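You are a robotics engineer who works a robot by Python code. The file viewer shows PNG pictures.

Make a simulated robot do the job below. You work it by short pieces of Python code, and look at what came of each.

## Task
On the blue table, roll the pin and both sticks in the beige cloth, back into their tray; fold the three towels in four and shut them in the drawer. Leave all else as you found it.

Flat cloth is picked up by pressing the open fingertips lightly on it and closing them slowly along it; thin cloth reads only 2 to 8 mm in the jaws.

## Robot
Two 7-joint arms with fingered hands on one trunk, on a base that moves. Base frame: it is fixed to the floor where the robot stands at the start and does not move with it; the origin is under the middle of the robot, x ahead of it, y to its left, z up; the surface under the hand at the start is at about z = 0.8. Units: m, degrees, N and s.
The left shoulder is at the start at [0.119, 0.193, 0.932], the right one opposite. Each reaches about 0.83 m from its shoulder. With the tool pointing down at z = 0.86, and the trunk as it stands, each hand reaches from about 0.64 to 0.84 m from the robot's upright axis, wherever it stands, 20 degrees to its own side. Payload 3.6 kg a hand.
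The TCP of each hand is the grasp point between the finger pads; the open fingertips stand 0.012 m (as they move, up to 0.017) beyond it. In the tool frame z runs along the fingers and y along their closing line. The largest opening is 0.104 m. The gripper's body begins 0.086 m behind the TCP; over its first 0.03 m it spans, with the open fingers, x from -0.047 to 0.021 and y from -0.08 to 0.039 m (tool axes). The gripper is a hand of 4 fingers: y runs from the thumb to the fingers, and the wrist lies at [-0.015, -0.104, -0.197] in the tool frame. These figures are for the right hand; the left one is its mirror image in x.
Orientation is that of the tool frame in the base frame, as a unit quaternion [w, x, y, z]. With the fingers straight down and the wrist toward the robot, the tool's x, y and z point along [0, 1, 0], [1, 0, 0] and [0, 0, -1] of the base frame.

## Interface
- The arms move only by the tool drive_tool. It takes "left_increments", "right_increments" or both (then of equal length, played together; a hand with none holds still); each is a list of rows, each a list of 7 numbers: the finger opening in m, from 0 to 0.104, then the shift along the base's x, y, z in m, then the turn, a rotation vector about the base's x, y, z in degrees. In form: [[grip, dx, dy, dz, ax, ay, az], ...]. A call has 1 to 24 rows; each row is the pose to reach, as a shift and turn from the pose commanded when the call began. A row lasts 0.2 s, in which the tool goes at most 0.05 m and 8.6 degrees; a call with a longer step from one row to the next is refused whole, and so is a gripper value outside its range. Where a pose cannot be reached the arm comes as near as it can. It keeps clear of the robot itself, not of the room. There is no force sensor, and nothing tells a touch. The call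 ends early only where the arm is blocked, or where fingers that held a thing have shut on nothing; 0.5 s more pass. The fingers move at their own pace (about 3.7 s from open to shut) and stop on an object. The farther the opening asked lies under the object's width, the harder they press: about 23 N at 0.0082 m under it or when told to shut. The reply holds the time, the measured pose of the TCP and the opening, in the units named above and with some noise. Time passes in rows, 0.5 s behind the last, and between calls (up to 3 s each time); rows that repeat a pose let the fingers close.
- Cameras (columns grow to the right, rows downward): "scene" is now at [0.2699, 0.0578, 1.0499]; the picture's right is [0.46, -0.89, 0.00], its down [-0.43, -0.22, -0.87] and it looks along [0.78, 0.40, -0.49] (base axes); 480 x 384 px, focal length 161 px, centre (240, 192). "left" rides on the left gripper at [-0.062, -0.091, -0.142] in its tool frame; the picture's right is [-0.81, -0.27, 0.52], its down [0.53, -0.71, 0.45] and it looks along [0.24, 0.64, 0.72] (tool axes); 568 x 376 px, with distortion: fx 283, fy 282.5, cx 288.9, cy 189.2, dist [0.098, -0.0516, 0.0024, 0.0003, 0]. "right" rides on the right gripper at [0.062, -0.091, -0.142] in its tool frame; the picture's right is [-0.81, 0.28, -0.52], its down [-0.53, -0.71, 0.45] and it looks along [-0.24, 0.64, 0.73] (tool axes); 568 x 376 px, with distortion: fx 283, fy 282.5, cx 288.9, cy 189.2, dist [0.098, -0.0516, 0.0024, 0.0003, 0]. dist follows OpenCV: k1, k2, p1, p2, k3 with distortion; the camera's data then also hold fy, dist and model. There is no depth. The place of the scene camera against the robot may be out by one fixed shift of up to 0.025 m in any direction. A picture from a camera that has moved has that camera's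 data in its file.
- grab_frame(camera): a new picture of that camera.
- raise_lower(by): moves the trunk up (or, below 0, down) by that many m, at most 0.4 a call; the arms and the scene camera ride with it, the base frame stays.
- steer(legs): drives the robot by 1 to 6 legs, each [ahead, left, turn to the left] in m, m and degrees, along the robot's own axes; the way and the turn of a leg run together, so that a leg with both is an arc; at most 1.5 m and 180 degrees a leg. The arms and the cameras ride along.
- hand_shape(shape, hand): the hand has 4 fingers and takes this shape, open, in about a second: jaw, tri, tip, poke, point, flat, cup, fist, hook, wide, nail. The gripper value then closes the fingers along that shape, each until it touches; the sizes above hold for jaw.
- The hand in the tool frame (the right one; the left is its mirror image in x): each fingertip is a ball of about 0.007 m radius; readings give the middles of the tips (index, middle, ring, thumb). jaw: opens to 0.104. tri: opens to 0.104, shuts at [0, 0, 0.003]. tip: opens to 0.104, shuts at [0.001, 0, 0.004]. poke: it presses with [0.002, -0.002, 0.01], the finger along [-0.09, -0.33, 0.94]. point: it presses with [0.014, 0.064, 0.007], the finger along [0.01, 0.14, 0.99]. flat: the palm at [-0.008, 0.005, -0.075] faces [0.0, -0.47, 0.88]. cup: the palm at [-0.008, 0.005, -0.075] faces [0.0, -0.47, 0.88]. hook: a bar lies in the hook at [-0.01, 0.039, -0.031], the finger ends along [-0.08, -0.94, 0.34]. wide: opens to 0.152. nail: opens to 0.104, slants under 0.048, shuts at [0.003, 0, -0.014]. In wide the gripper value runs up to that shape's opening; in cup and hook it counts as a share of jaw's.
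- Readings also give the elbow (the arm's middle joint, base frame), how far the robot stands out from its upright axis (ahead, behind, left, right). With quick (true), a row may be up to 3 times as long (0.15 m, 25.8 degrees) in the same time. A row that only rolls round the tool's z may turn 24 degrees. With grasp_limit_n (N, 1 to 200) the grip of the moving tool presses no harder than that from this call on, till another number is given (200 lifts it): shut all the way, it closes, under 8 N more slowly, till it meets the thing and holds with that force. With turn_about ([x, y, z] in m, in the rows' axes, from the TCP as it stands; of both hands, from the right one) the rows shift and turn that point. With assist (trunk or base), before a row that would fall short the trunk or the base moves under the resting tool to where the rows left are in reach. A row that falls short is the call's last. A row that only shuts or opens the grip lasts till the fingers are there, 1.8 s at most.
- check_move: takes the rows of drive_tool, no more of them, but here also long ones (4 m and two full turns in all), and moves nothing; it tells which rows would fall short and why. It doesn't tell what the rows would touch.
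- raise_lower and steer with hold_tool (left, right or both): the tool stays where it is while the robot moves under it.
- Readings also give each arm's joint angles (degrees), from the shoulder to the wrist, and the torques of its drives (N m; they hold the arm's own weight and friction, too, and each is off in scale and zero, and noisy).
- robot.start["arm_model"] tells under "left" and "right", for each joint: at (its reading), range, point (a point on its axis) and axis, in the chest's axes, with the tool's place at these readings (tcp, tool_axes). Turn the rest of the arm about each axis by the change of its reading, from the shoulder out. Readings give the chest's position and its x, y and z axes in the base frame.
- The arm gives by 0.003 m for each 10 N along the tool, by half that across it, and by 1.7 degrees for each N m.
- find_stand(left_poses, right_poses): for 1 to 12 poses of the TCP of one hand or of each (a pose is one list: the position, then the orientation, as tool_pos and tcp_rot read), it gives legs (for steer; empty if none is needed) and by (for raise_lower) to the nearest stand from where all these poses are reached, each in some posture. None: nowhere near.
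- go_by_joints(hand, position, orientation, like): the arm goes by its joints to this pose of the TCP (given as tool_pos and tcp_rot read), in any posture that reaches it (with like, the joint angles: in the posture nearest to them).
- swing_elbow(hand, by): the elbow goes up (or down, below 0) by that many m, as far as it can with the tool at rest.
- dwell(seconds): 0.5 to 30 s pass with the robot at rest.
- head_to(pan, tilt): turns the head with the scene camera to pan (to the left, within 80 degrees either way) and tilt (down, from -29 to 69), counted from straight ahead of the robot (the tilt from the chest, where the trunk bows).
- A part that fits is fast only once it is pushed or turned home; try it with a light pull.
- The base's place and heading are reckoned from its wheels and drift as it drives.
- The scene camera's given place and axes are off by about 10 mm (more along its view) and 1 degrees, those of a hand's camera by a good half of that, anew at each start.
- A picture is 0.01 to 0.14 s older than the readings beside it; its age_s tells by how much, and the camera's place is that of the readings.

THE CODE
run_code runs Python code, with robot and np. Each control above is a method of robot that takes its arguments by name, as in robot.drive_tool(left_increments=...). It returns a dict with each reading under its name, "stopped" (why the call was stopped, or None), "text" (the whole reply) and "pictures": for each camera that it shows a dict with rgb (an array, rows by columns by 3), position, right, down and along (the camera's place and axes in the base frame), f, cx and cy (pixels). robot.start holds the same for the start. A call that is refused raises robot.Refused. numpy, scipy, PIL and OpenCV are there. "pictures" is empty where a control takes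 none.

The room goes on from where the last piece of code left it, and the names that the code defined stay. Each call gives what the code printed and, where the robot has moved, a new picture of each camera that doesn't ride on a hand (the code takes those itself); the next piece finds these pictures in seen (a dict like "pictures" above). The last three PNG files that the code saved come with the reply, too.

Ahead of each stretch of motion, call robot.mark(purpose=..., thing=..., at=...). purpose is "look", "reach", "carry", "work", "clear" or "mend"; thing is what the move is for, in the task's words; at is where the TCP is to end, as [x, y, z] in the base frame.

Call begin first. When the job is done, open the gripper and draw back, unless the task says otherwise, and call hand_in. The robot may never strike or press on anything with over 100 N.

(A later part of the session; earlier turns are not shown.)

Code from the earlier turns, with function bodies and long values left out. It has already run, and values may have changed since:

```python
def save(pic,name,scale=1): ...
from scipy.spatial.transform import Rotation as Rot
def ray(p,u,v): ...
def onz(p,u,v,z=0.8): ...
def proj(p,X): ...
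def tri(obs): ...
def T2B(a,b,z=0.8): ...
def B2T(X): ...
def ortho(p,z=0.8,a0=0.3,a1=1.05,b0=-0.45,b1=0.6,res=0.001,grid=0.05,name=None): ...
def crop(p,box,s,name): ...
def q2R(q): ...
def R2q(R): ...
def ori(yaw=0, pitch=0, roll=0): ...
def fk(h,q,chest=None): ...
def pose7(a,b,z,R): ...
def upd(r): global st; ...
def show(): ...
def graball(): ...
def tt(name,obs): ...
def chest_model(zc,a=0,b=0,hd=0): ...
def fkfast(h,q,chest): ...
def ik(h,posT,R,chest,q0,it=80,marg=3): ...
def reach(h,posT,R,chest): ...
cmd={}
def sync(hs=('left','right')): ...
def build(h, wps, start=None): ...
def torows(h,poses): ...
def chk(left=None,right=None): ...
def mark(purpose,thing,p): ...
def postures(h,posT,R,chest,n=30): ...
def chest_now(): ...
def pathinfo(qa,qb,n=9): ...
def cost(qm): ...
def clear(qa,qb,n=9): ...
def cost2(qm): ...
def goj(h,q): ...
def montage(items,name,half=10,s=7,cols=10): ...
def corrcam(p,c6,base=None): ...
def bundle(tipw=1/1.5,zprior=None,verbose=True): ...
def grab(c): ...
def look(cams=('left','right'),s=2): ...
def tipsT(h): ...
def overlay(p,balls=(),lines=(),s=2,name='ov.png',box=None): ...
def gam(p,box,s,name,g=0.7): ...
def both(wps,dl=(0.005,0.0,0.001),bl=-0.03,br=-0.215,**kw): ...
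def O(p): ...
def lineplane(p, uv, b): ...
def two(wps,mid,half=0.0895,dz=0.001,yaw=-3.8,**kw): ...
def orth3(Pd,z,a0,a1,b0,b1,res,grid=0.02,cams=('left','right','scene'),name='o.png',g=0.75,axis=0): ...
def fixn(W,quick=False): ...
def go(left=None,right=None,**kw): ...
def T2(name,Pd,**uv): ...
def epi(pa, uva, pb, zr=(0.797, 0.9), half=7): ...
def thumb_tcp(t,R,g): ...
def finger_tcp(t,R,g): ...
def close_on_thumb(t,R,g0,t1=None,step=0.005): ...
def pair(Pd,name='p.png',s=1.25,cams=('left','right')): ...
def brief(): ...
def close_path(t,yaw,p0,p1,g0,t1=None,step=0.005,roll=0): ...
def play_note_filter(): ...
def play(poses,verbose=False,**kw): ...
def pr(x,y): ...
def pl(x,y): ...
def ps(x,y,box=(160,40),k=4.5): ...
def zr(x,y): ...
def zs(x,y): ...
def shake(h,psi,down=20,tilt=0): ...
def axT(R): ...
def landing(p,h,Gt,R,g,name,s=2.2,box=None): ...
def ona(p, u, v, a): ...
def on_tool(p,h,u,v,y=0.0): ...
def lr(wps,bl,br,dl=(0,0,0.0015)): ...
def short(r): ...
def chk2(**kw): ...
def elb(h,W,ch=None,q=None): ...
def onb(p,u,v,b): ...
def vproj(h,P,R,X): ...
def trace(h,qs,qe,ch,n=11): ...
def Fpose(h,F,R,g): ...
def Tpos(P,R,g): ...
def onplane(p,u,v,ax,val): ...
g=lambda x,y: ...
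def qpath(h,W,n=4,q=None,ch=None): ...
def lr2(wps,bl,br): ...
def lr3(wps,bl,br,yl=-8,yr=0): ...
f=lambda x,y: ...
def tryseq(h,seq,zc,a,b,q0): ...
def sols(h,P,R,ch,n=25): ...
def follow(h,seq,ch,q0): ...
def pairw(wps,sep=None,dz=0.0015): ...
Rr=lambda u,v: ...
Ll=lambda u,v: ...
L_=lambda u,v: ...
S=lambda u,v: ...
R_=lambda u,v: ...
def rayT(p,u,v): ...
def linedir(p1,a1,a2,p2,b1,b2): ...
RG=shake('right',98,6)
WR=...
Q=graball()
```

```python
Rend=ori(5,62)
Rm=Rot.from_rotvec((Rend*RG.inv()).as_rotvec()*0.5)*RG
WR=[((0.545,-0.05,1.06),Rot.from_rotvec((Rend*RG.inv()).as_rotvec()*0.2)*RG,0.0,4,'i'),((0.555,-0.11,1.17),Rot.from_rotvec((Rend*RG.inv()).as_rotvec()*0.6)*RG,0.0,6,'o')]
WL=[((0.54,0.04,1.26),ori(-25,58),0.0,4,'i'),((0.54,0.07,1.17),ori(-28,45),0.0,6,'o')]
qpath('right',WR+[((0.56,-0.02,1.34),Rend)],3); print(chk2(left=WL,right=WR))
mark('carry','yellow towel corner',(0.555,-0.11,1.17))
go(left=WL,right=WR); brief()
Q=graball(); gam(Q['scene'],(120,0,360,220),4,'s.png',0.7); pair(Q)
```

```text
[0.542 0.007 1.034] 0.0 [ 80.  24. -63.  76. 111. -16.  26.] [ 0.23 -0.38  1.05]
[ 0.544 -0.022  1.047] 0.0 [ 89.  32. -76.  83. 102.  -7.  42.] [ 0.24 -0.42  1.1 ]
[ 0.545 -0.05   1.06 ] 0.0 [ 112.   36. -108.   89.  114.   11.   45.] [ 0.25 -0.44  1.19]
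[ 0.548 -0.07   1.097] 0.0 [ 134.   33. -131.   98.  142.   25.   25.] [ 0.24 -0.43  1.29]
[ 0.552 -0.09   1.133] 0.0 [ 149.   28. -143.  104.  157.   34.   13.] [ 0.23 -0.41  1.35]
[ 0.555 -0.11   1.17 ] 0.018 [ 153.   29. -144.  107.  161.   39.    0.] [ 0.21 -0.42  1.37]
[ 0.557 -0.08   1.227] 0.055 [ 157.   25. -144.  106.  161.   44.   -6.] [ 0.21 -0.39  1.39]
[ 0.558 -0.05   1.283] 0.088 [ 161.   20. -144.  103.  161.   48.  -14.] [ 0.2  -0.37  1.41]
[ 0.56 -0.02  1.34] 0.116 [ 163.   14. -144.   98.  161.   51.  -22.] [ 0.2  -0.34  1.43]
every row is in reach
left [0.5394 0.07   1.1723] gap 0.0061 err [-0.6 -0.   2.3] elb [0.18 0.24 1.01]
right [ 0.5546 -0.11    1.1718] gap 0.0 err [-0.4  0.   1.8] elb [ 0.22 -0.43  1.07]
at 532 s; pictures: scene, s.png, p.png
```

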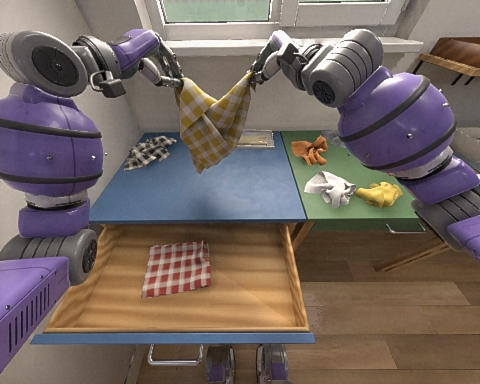

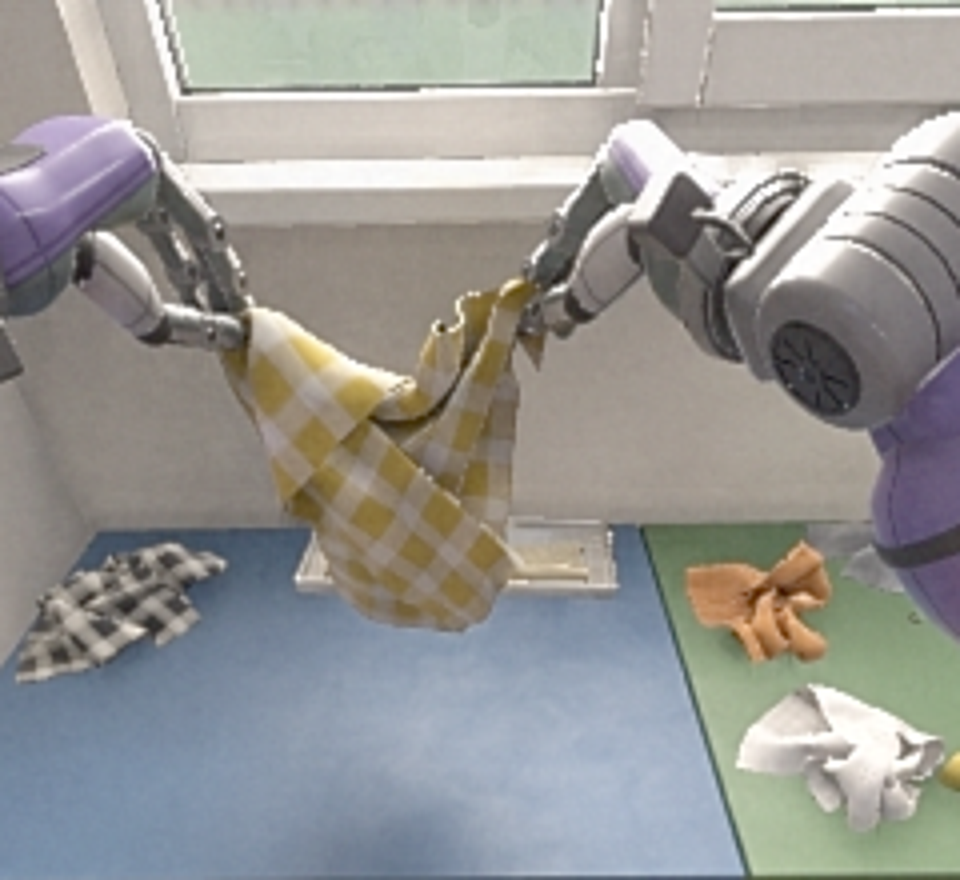

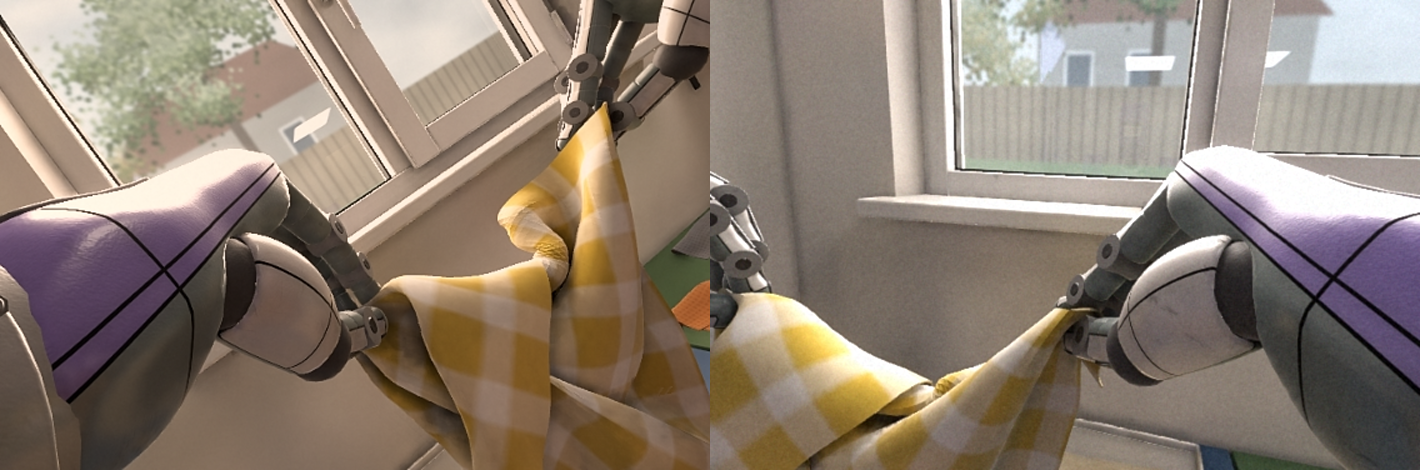

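```python
show(); gam(Q['left'],(340,40,568,300),4.5,'l.png',0.7); gam(Q['right'],(60,200,360,376),4,'r.png',0.7)
```

```text
left pos [0.5394 0.07   1.1723] ypr [-28.   44.9  -0.4] gap 0.0061 elbow [0.181  0.2367 1.015 ] q [65.4, 25.6, -5.5, 109.9, 47.9, -62.8, -2.9]
right pos [ 0.5546 -0.11    1.1718] ypr [19.7 44.6 32. ] gap 0.0 elbow [ 0.2206 -0.4261  1.073 ] q [80.6, 31.4, -42.8, 108.9, 21.7, -52.2, 69.9]
robot [-0.0828 -0.0925] 0.6 chest [-0.0418 -0.0896  1.2177] bow 24.4 travel [-0.44, 0.096] out [0.66, 0.26, 0.39, 0.41] head [0.0, 50.0] t 530.9 stopped None
at 532 s; pictures: l.png, r.png
```

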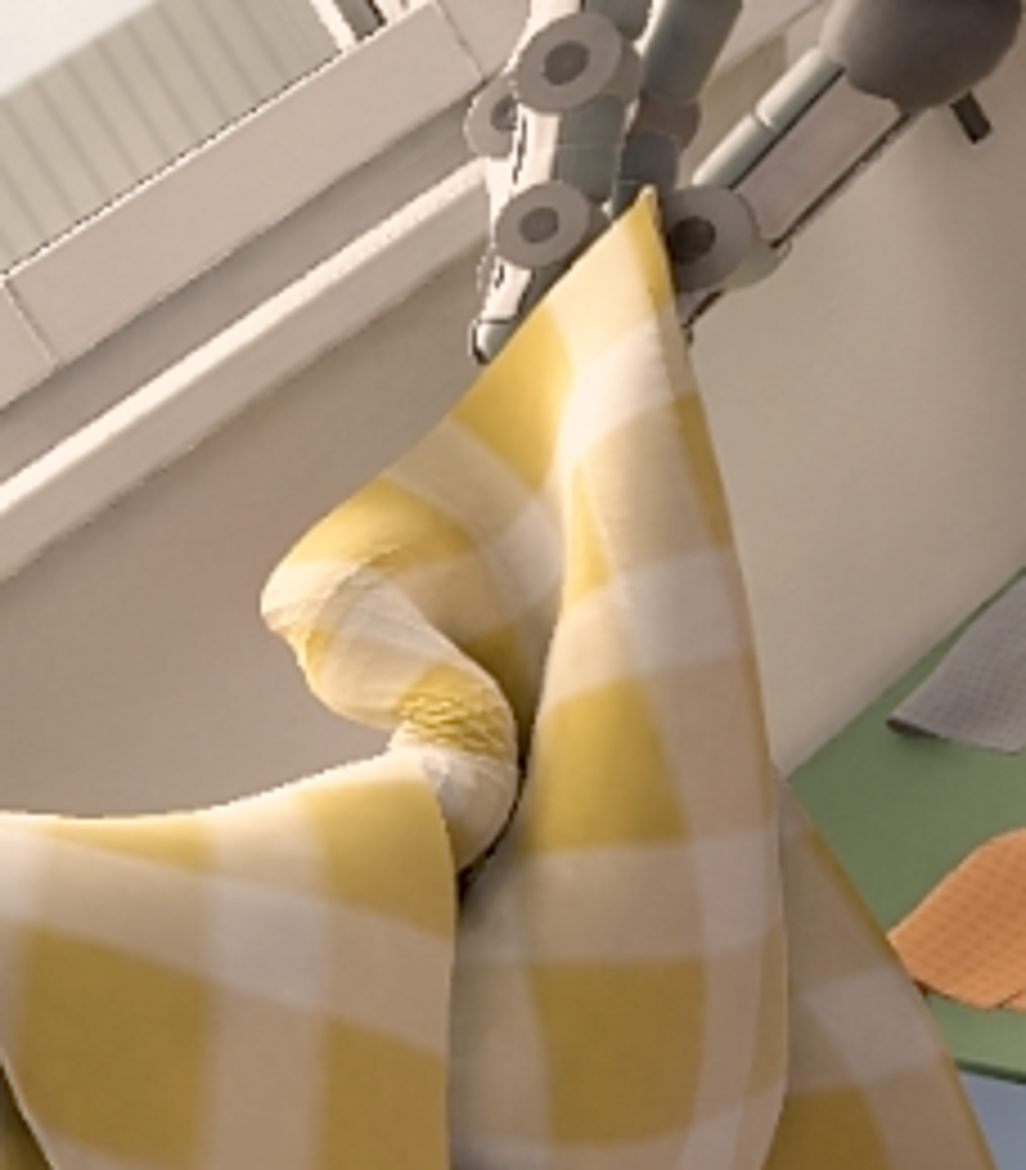

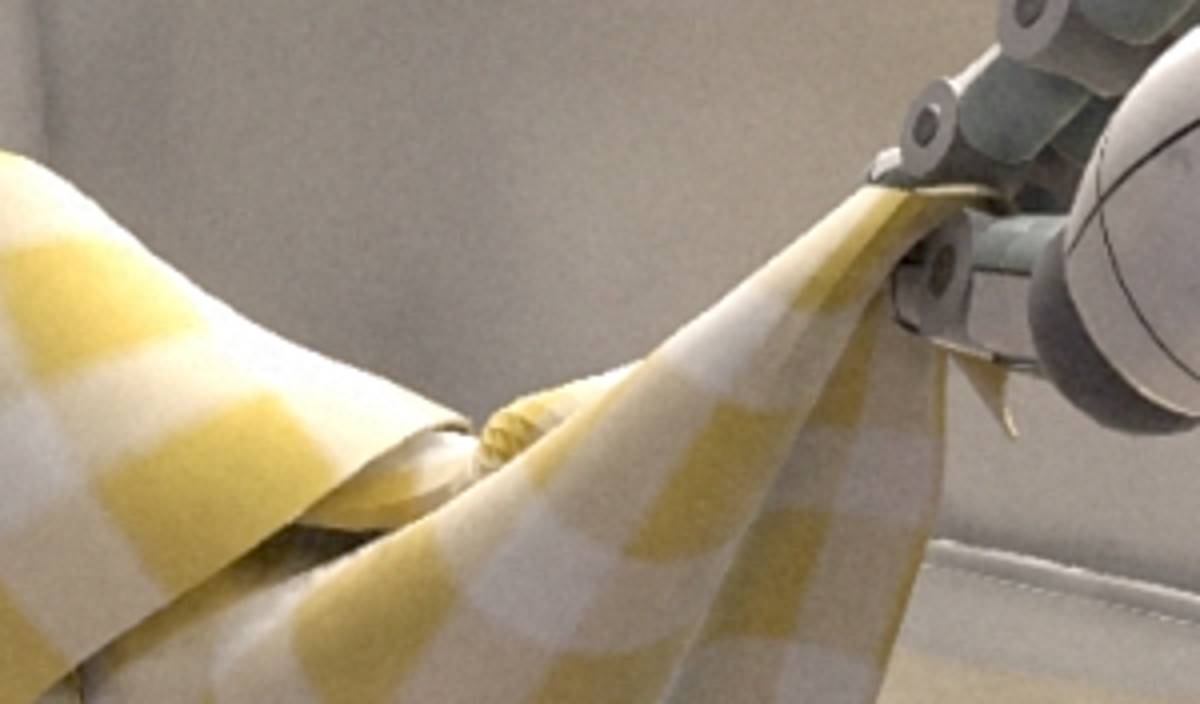

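```python
WL=[((0.54,0.075,1.17),ori(-28,44),0.045,4,''),((0.525,0.11,1.17),ori(-30,42),0.045,3,'i'),((0.45,0.19,1.07),shake('left',-45,35,tilt=0),0.05,9,''),((0.43,0.19,0.98),shake('left',-50,18),0.05,4,'o')]
WR=[((0.555,-0.11,1.19),cmd['right'][1],0.0,4,'i'),((0.556,-0.10,1.23),ori(18,50,24),0.0,3,''),((0.56,-0.01,1.34),ori(5,62),0.0,9,'o'),((0.56,-0.01,1.34),ori(5,62),0.0,4,'')]
qpath('left',WL,2); qpath('right',WR,1); print(chk2(left=WL,right=WR))
```

```text
[0.54  0.073 1.17 ] 0.0 [ 65.  26.  -6. 110.  48. -63.  -3.] [0.18 0.24 1.02]
[0.54  0.075 1.17 ] 0.0 [ 66.  26.  -5. 109.  49. -64.  -4.] [0.18 0.24 1.02]
[0.532 0.092 1.17 ] 0.0 [ 65.  29.  -4. 109.  53. -65.  -5.] [0.17 0.25 1.02]
[0.525 0.11  1.17 ] 0.0 [ 65.  31.  -2. 109.  58. -66.  -7.] [0.17 0.27 1.03]
[0.488 0.15  1.12 ] 0.0 [ 50.  25.  11. 122.  39. -73.  30.] [0.12 0.24 0.97]
[0.45 0.19 1.07] 0.0 [ 43.  15.  20. 129.  27. -89.  60.] [0.09 0.19 0.93]
[0.44  0.19  1.025] 0.0 [ 32.   9.  27. 126.  37. -73.  52.] [0.04 0.17 0.91]
[0.43 0.19 0.98] 0.0 [ 24.   6.  30. 120.  51. -59.  41.] [-0.    0.15  0.9 ]
[ 0.555 -0.11   1.19 ] 0.0 [ 83.  31. -42. 109.  24. -54.  70.] [ 0.23 -0.42  1.08]
[ 0.556 -0.1    1.23 ] 0.0 [ 88.  28. -45. 110.  15. -60.  68.] [ 0.24 -0.41  1.1 ]
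[ 0.56 -0.01  1.34] 0.0 [109.   6. -59.  94.  -7. -77.  60.] [ 0.29 -0.29  1.19]
[ 0.56 -0.01  1.34] 0.0 [109.   6. -59.  94.  -7. -77.  60.] [ 0.29 -0.29  1.19]
every row is in reach
at 534 s; pictures: scene
```

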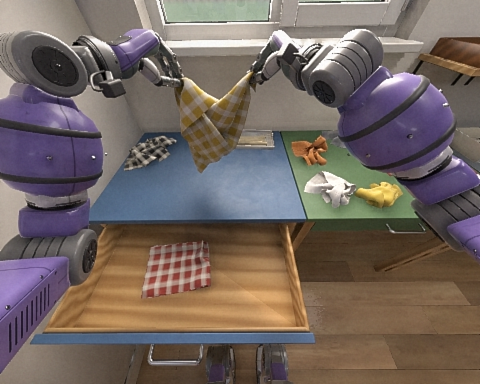

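```python
mark('clear','yellow towel',(0.525,0.11,1.17))
go(left=[WL[0][:3]+(5,''),WL[1][:4]+('io',)],right=[WR[0][:3]+(5,'i'),WR[1][:4]+('o',)]); brief()
Q=graball(); gam(Q['scene'],(120,0,360,220),4,'s.png',0.7); pair(Q)
```

```text
left [0.5246 0.1098 1.1721] gap 0.0451 err [-0.4 -0.2  2.1] elb [0.17 0.27 1.03]
right [ 0.5559 -0.1     1.2311] gap 0.0 err [-0.1 -0.   1.1] elb [ 0.24 -0.4   1.1 ]
at 536 s; pictures: scene, s.png, p.png
```

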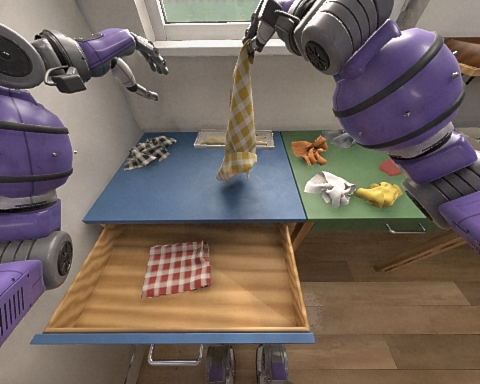

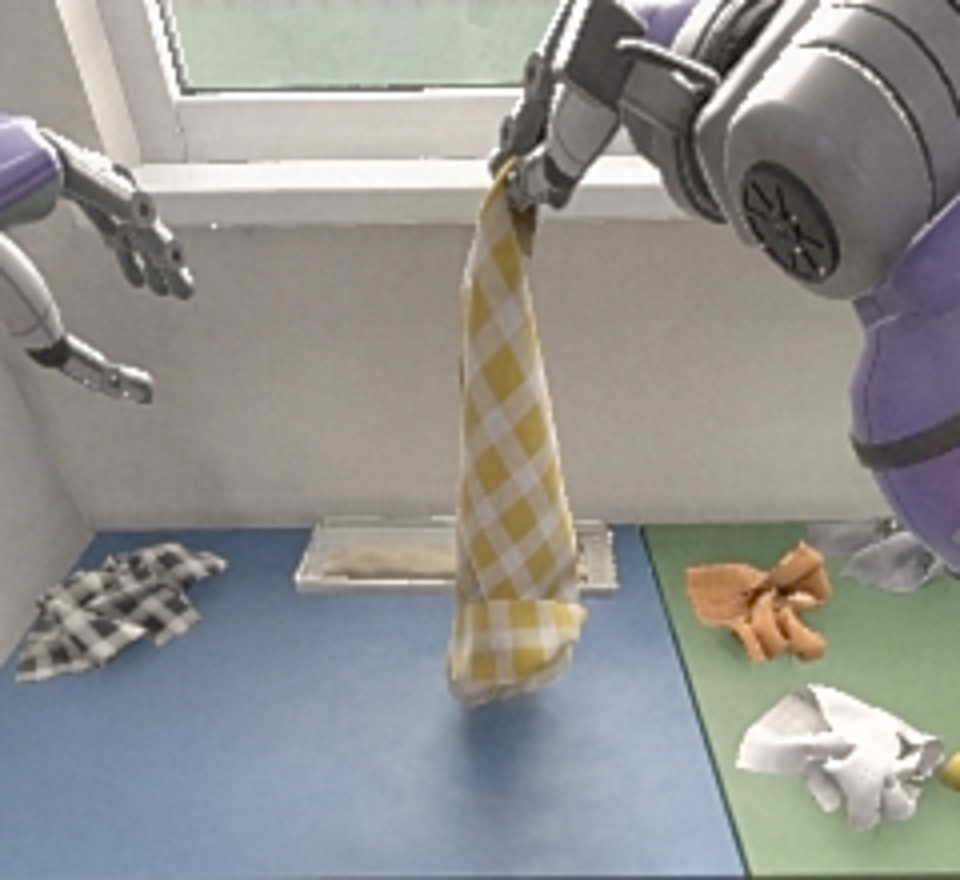

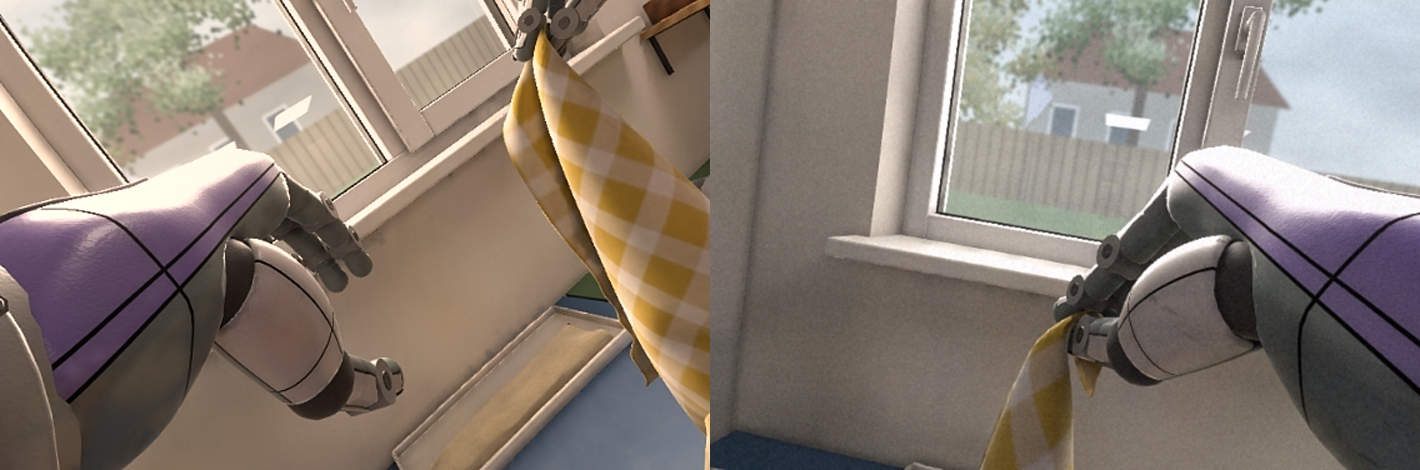

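```python
mark('reach','yellow towel corner',(0.43,0.19,0.98))
go(left=[WL[2][:4]+('i',),WL[3]],right=[WR[2][:4]+('io',),WR[3]]); show()
Q=graball(); gam(Q['scene'],(130,0,330,200),5,'s.png',0.7); gam(Q['left'],(0,0,568,376),2.2,'l.png',0.7)
```

```text
left pos [0.4296 0.1896 0.9813] ypr [ 41.5  -1.6 -72. ] gap 0.049 elbow [-0.0239  0.1877  0.908 ] q [19.7, 13.5, 24.8, 119.8, 51.6, -52.2, 48.4]
right pos [ 0.5598 -0.0097  1.3409] ypr [ 5.1 61.7 -0.1] gap 0.0 elbow [ 0.2902 -0.2887  1.194 ] q [108.6, 6.1, -58.1, 94.0, -6.8, -77.2, 59.4]
robot [-0.0828 -0.0924] 0.6 chest [-0.042  -0.0898  1.2182] bow 24.4 travel [-0.44, 0.096] out [0.66, 0.26, 0.43, 0.27] head [0.0, 50.0] t 540.6 stopped None
at 541 s; pictures: scene, s.png, l.png
```

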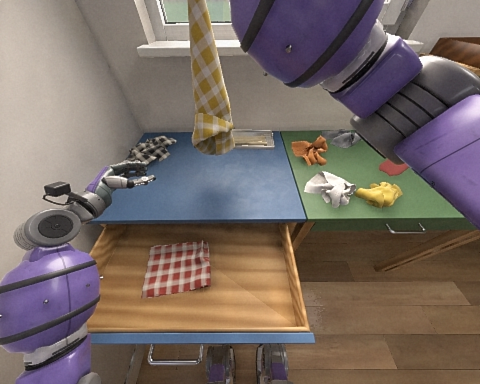

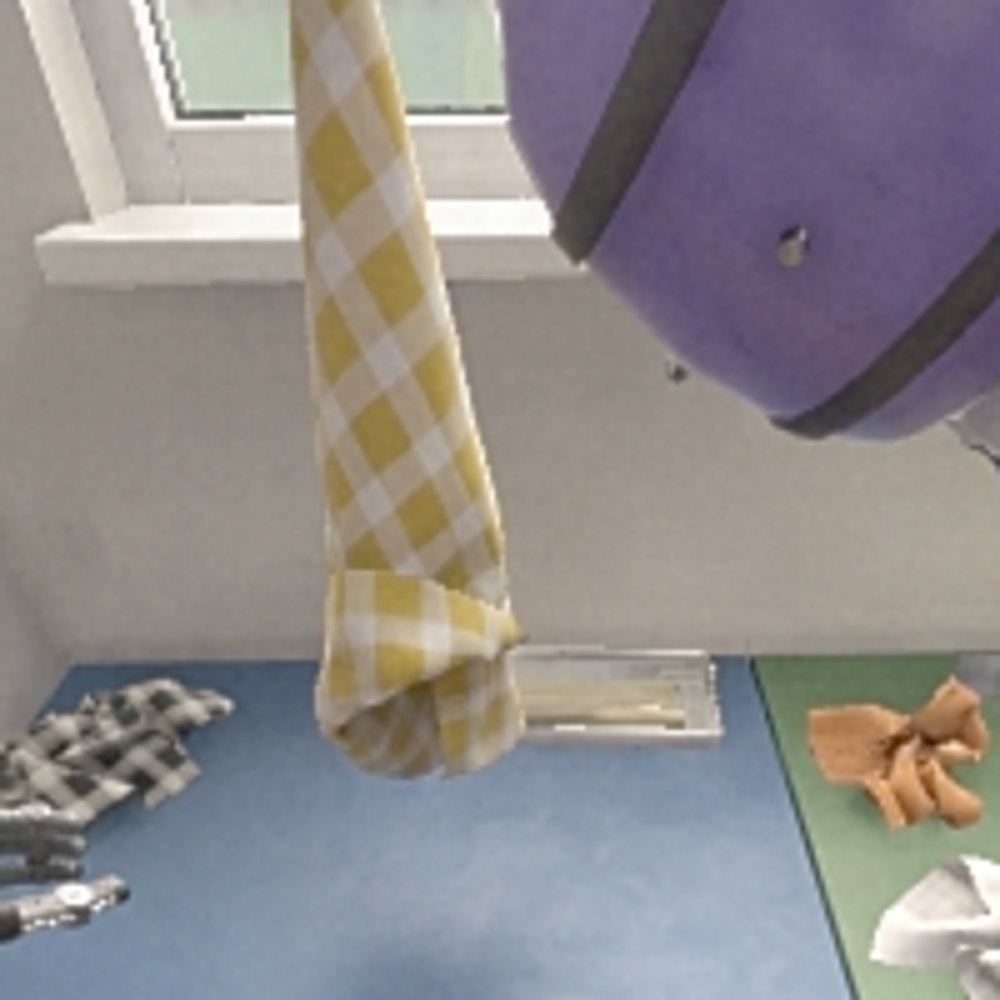

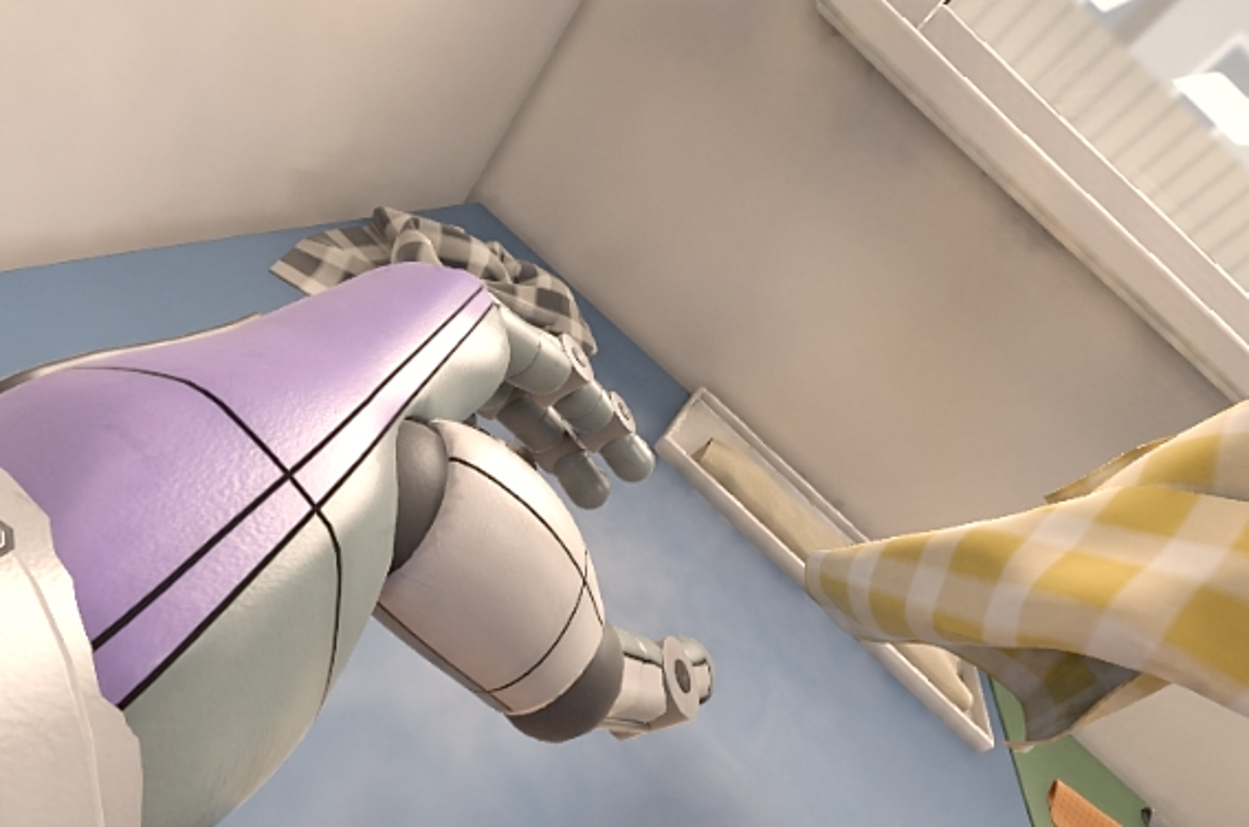

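```python
S=lambda u,v:(Q['scene'],130+u/5,v/5); L_=lambda u,v:(Q['left'],u/2.2,v/2.2)
for nm,s in dict(tip=S(527,640),low=S(443,778),low2=S(380,775),left=S(318,720),tl=S(335,572)).items():
    for nm2,l in dict(A=L_(1005,742),B=L_(808,565),C=L_(1045,497),D=L_(1165,682),E=L_(860,640)).items():
        X,e=tri([s,l]); 
        if e.max()<0.008: print(nm,nm2,B2T(X).round(3),e.round(4))
gam(Q['left'],(350,150,568,376),5,'l.png',0.6); gam(Q['scene'],(180,100,250,165),15,'s.png',0.7); gam(Q['right'],(0,0,568,376),2,'r.png',0.7)
```

```text
Traceback (most recent call last):
  File "code242", line 5, in <module>
    if e.max()<0.008: print(nm,nm2,B2T(X).round(3),e.round(4))
       ^^^^^
AttributeError: 'list' object has no attribute 'max'
at 541 s; pictures: none, as the robot has not moved
```

```python
for nm,s in dict(tip=S(527,640),low=S(443,778),low2=S(380,775),left=S(318,720),tl=S(335,572)).items():
    for nm2,l in dict(A=L_(1005,742),B=L_(808,565),C=L_(1045,497),D=L_(1165,682),E=L_(860,640)).items():
        X,e=tri([s,l]); 
        if max(e)<0.008: print(nm,nm2,B2T(X).round(3),np.round(e,4))
gam(Q['left'],(350,150,568,376),5,'l.png',0.6); gam(Q['scene'],(180,100,250,165),15,'s.png',0.7); gam(Q['right'],(0,0,568,376),2,'r.png',0.7)
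```

```text
tip D [ 0.592 -0.068  1.017] [0.0041 0.0041]
low A [ 0.532 -0.008  0.959] [0.0016 0.0016]
low E [0.621 0.007 0.895] [0.004 0.004]
low2 A [0.5   0.025 0.981] [0.0028 0.0028]
low2 E [0.57  0.043 0.931] [0.0015 0.0015]
left D [0.474 0.046 1.042] [0.0006 0.0006]
at 541 s; pictures: l.png, s.png, r.png
```

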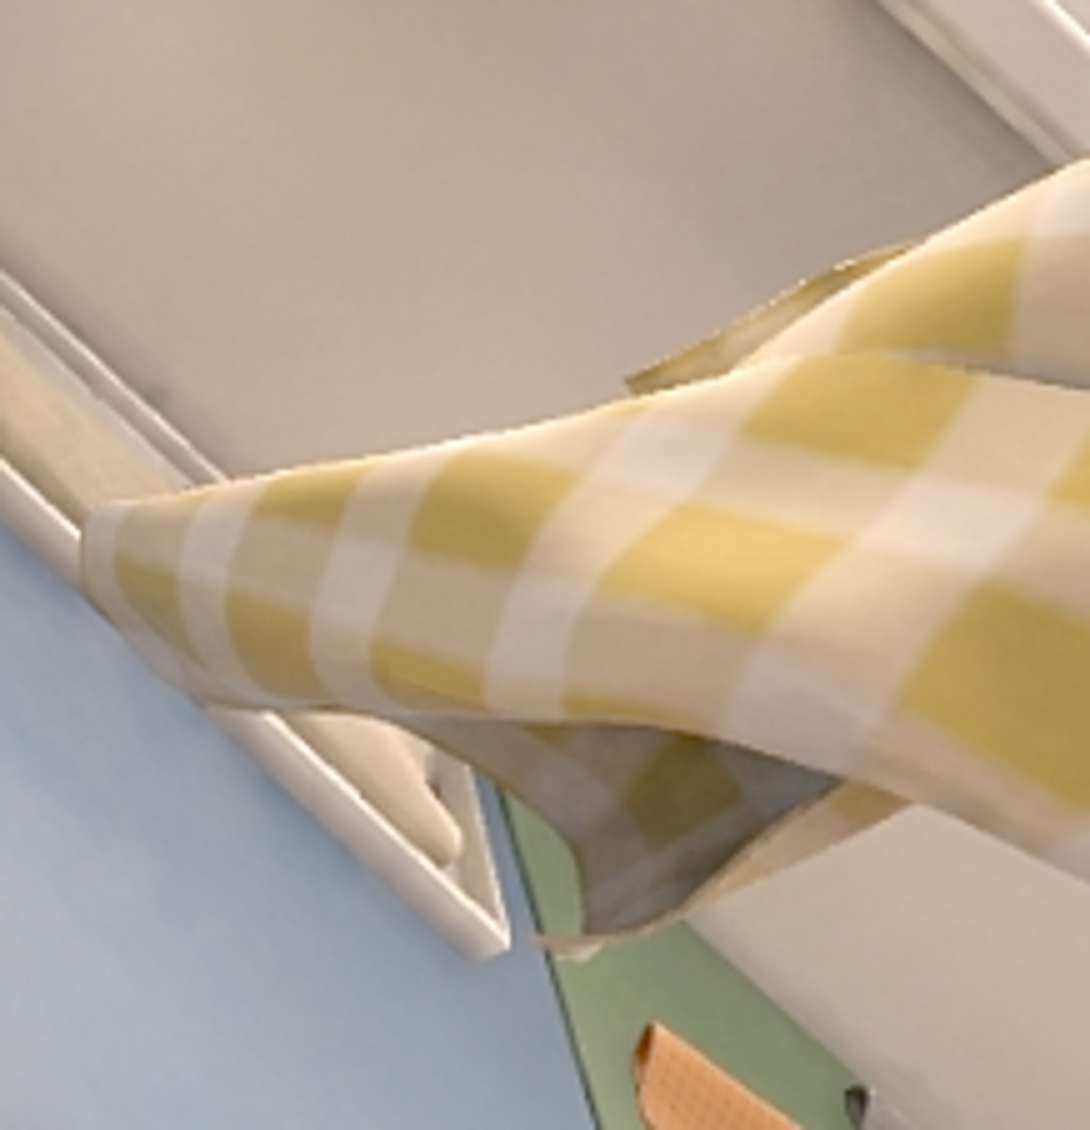

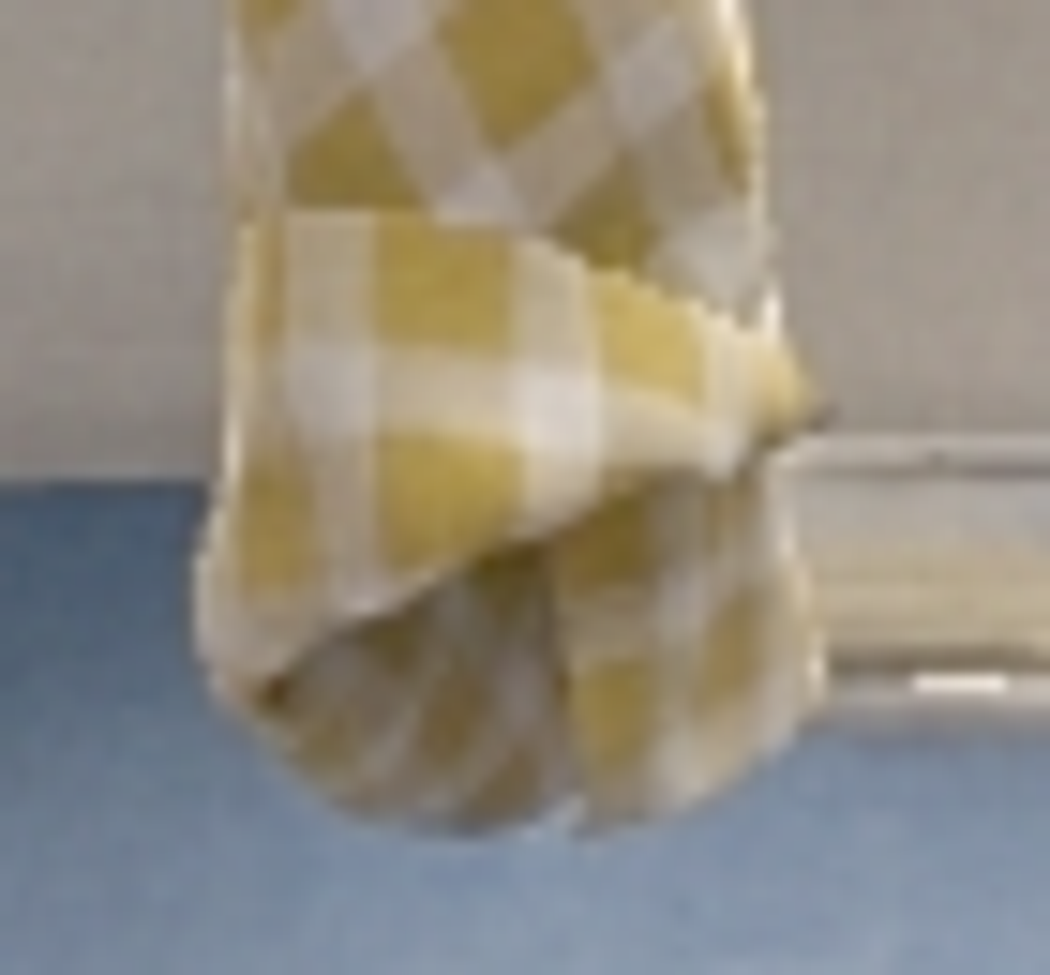

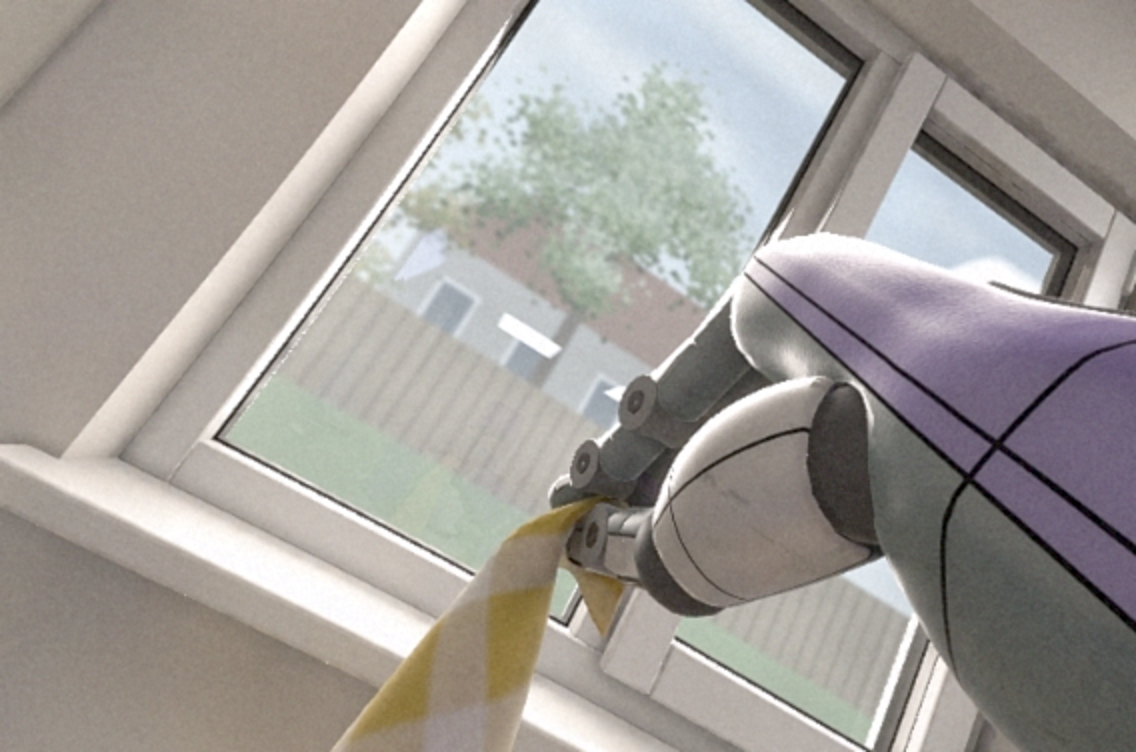

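```python
mark('work','yellow towel',(0.56,-0.01,1.34))
R0=cmd['right'][1]
seq=[(0.56,-0.01,1.38),(0.56,0.04,1.28),(0.56,-0.05,1.37),(0.56,0.04,1.28),(0.56,-0.04,1.37),(0.56,-0.01,1.34),(0.56,-0.01,1.34)]
go(right=[(p,R0,0.0,1,'') for p in seq],quick=True); brief()
upd(robot.dwell(seconds=1.0))
Q=graball(); gam(Q['scene'],(130,0,330,200),5,'s.png',0.7); gam(Q['left'],(0,0,568,376),2.2,'l.png',0.7)
```

```text
left [0.4298 0.1898 0.982 ] gap 0.049 err [-0.2 -0.2  2. ] elb [-0.02  0.19  0.91]
right [ 0.5599 -0.0107  1.3408] gap 0.0 err [-0.1 -0.7  0.8] elb [ 0.29 -0.29  1.2 ]
at 546 s; pictures: scene, s.png, l.png
```

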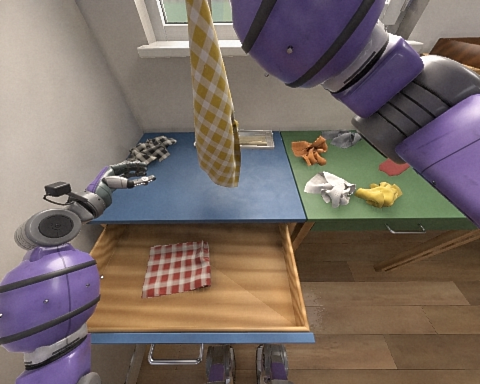

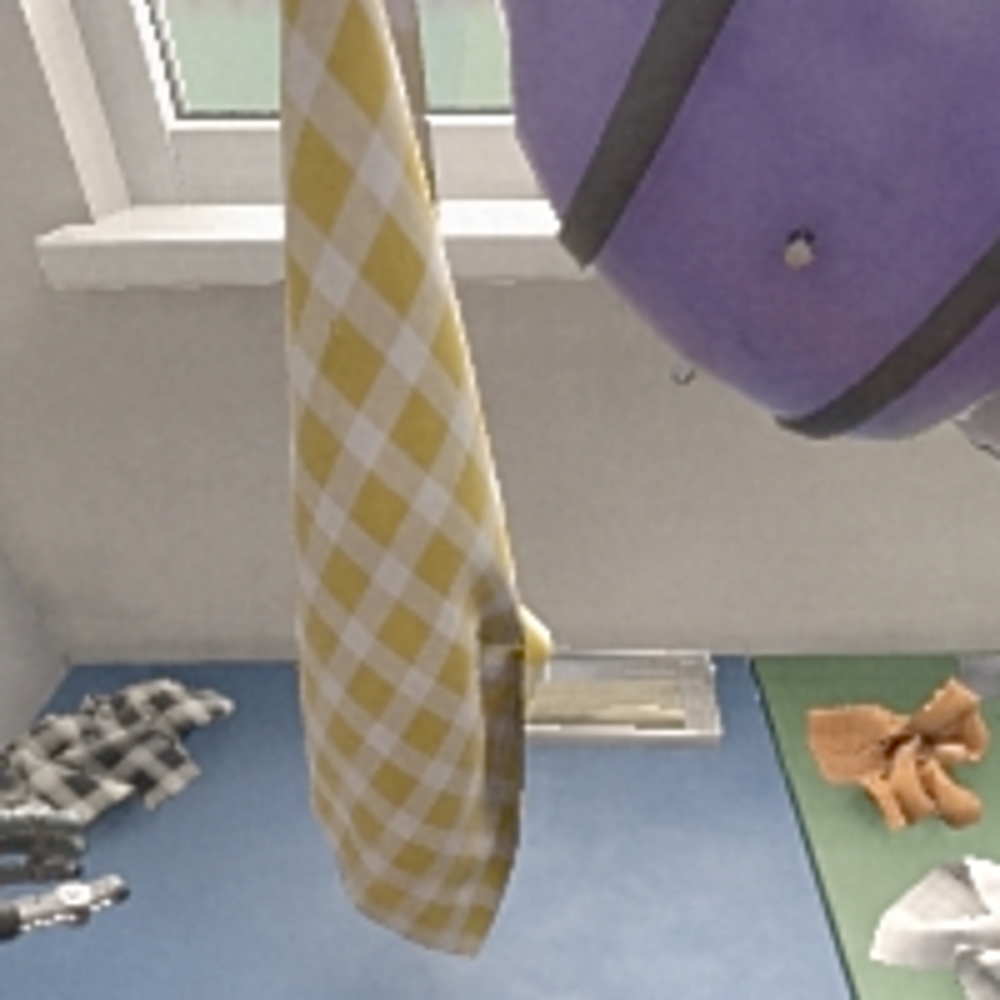

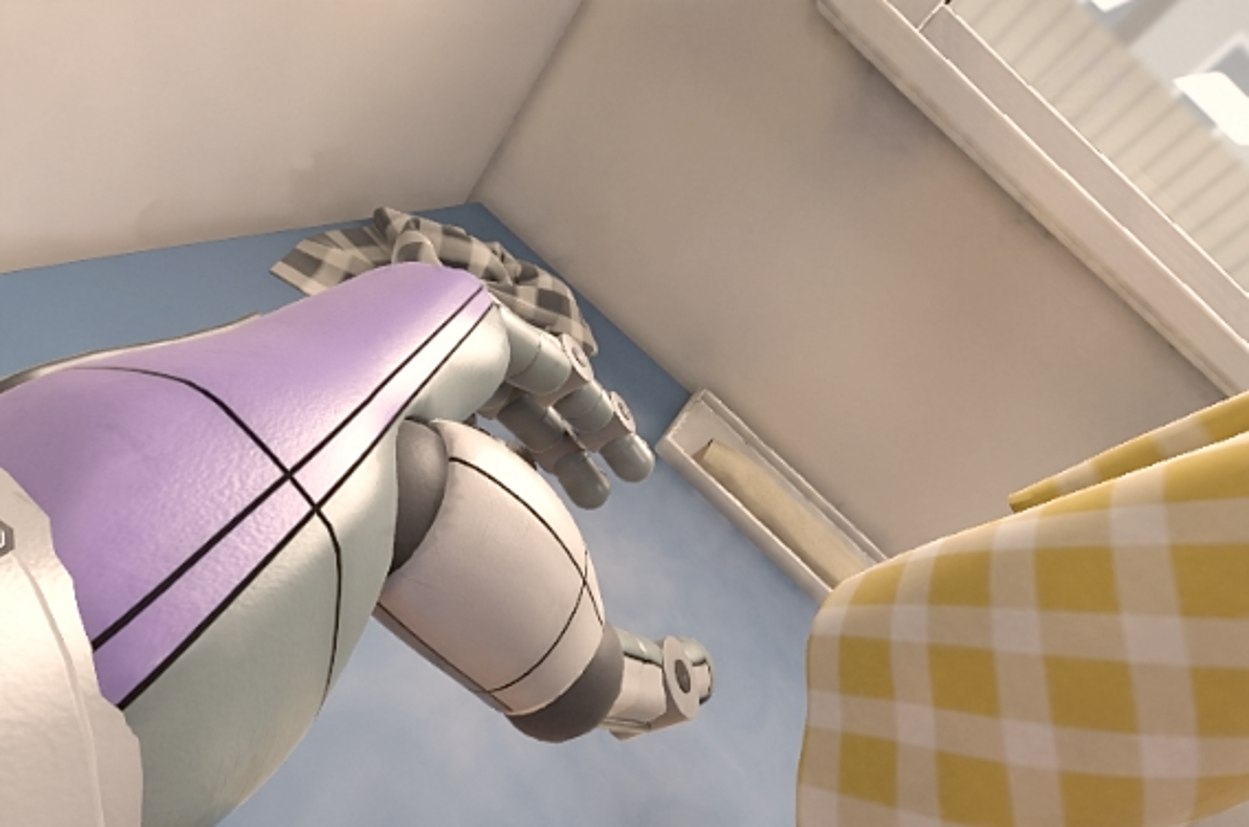

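```python
Q=graball(); gam(Q['scene'],(170,0,290,200),5.5,'s.png',0.6); gam(Q['left'],(300,100,568,376),3.6,'l.png',0.7)
print(B2T(np.array(Q['scene']['position'])),B2T(np.array(Q['left']['position'])))
for nm,(u,v) in dict(bot=(475,955),bl=(350,900),l=(315,810),bit=(550,650),dark=(485,570)).items():
    print(nm,[ona(Q['scene'],130+u/5,v/5,a).round(3) for a in (0.45,0.5,0.56)])
```

```text
[ 0.0876 -0.0802  1.2907] [0.2907 0.2281 1.0884]
bot [array([ 0.45 , -0.026,  0.87 ]), array([ 0.5  , -0.018,  0.812]), array([ 0.56 , -0.009,  0.742])]
bl [array([0.45 , 0.049, 0.926]), array([0.5  , 0.067, 0.876]), array([0.56 , 0.088, 0.815])]
l [array([0.45 , 0.054, 0.999]), array([0.5  , 0.072, 0.959]), array([0.56 , 0.095, 0.911])]
bit [array([ 0.45 , -0.081,  1.093]), array([ 0.5  , -0.082,  1.065]), array([ 0.56 , -0.082,  1.032])]
dark [array([ 0.45 , -0.053,  1.131]), array([ 0.5  , -0.05 ,  1.109]), array([ 0.56 , -0.045,  1.082])]
at 549 s; pictures: s.png, l.png
```

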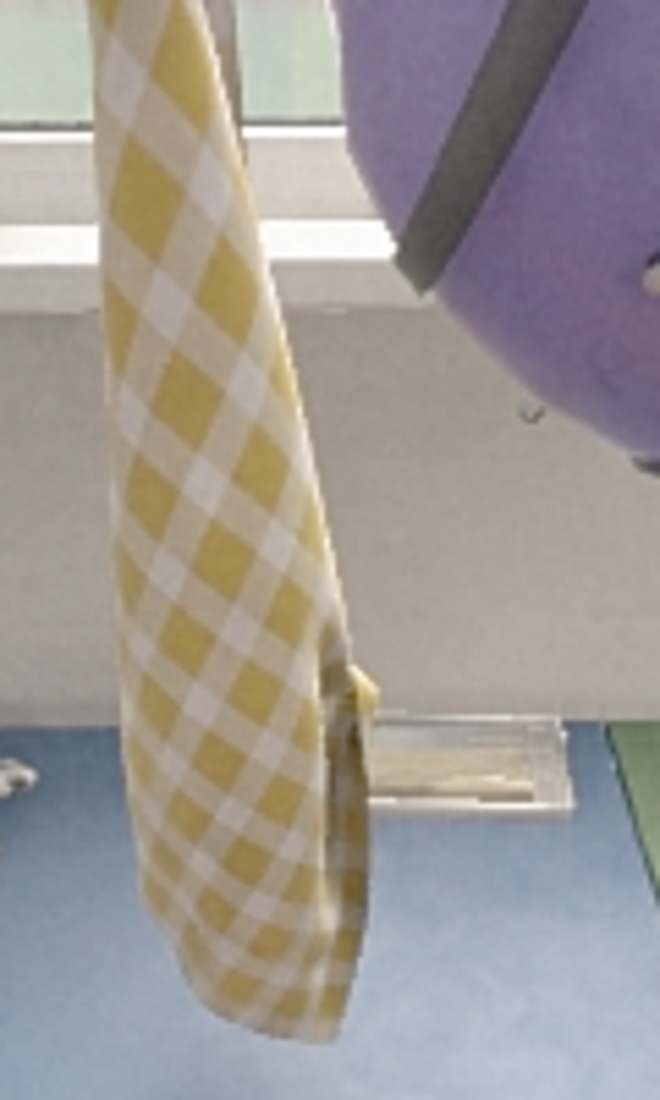

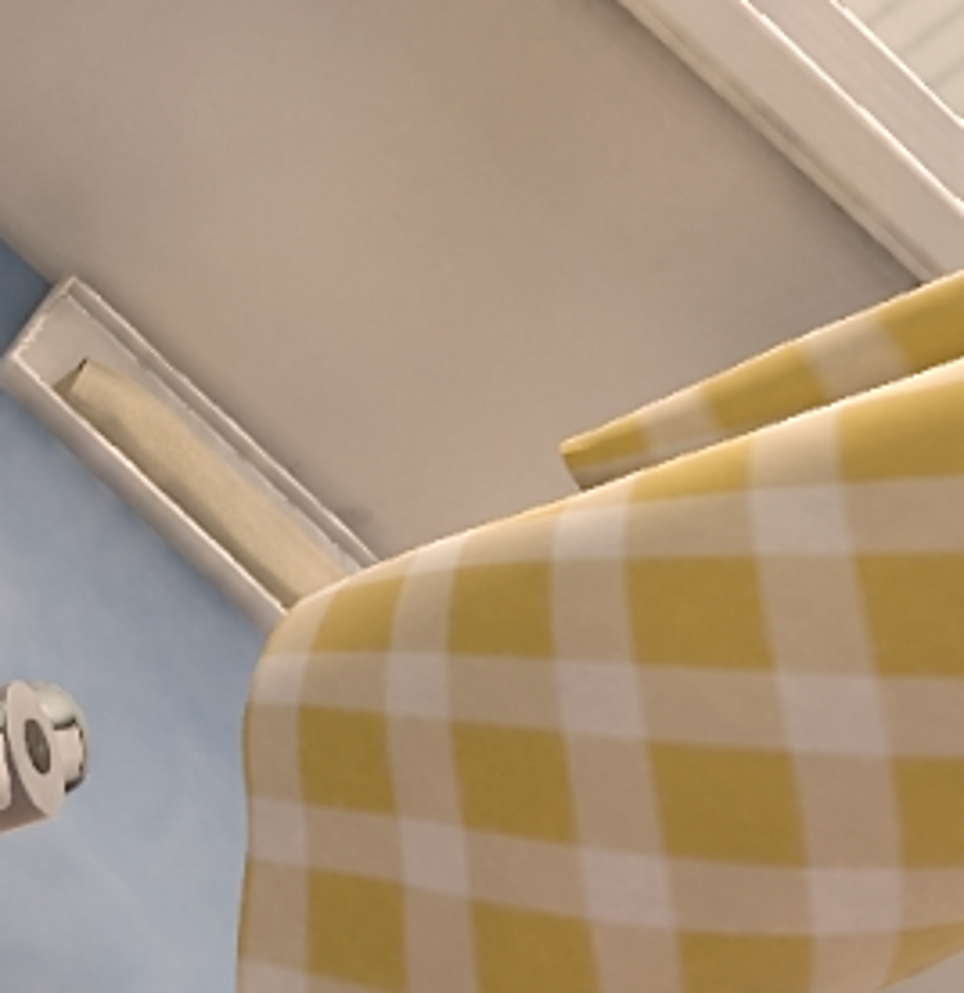

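```python
WR=[((0.59,0.05,1.42),ori(-15,66),0.0,9,'io')]
WL=[((0.44,0.09,0.915),shake('left',-12,10),0.065,9,'io')]
qpath('left',WL+[((0.52,0.06,0.94),shake('left',0,5))],3); qpath('right',WR,3); print(chk2(left=WL,right=WR))
```

```text
[0.433 0.157 0.958] 0.0 [ 17.  -4.  20. 124.  30. -42.  52.] [-0.04  0.09  0.9 ]
[0.437 0.123 0.937] 0.0 [ 14. -20.  15. 122.   6. -27.  59.] [-0.05  0.    0.91]
[0.44  0.09  0.915] 0.0 [ 11. -20.   0. 113. -66. -24. 130.] [-0.06 -0.    0.92]
[0.467 0.08  0.923] 0.0 [ 17. -20.  -3. 107. -79. -30. 143.] [-0.03 -0.    0.92]
[0.493 0.07  0.932] 0.0 [ 24. -20.  -5.  99. -88. -37. 152.] [ 0.   -0.01  0.92]
[0.52 0.06 0.94] 0.0 [ 31. -20.  -7.  91. -94. -45. 160.] [ 0.04 -0.01  0.92]
[0.57  0.01  1.367] 0.0 [114.  -2. -60.  83. -12. -81.  61.] [ 0.29 -0.25  1.22]
[0.58  0.03  1.393] 0.0 [119. -11. -61.  68. -15. -82.  63.] [ 0.28 -0.2   1.25]
[0.59 0.05 1.42] 0.0 [132. -20. -71.  45.  -7. -79.  71.] [ 0.24 -0.15  1.3 ]
every row is in reach
at 552 s; pictures: scene
```

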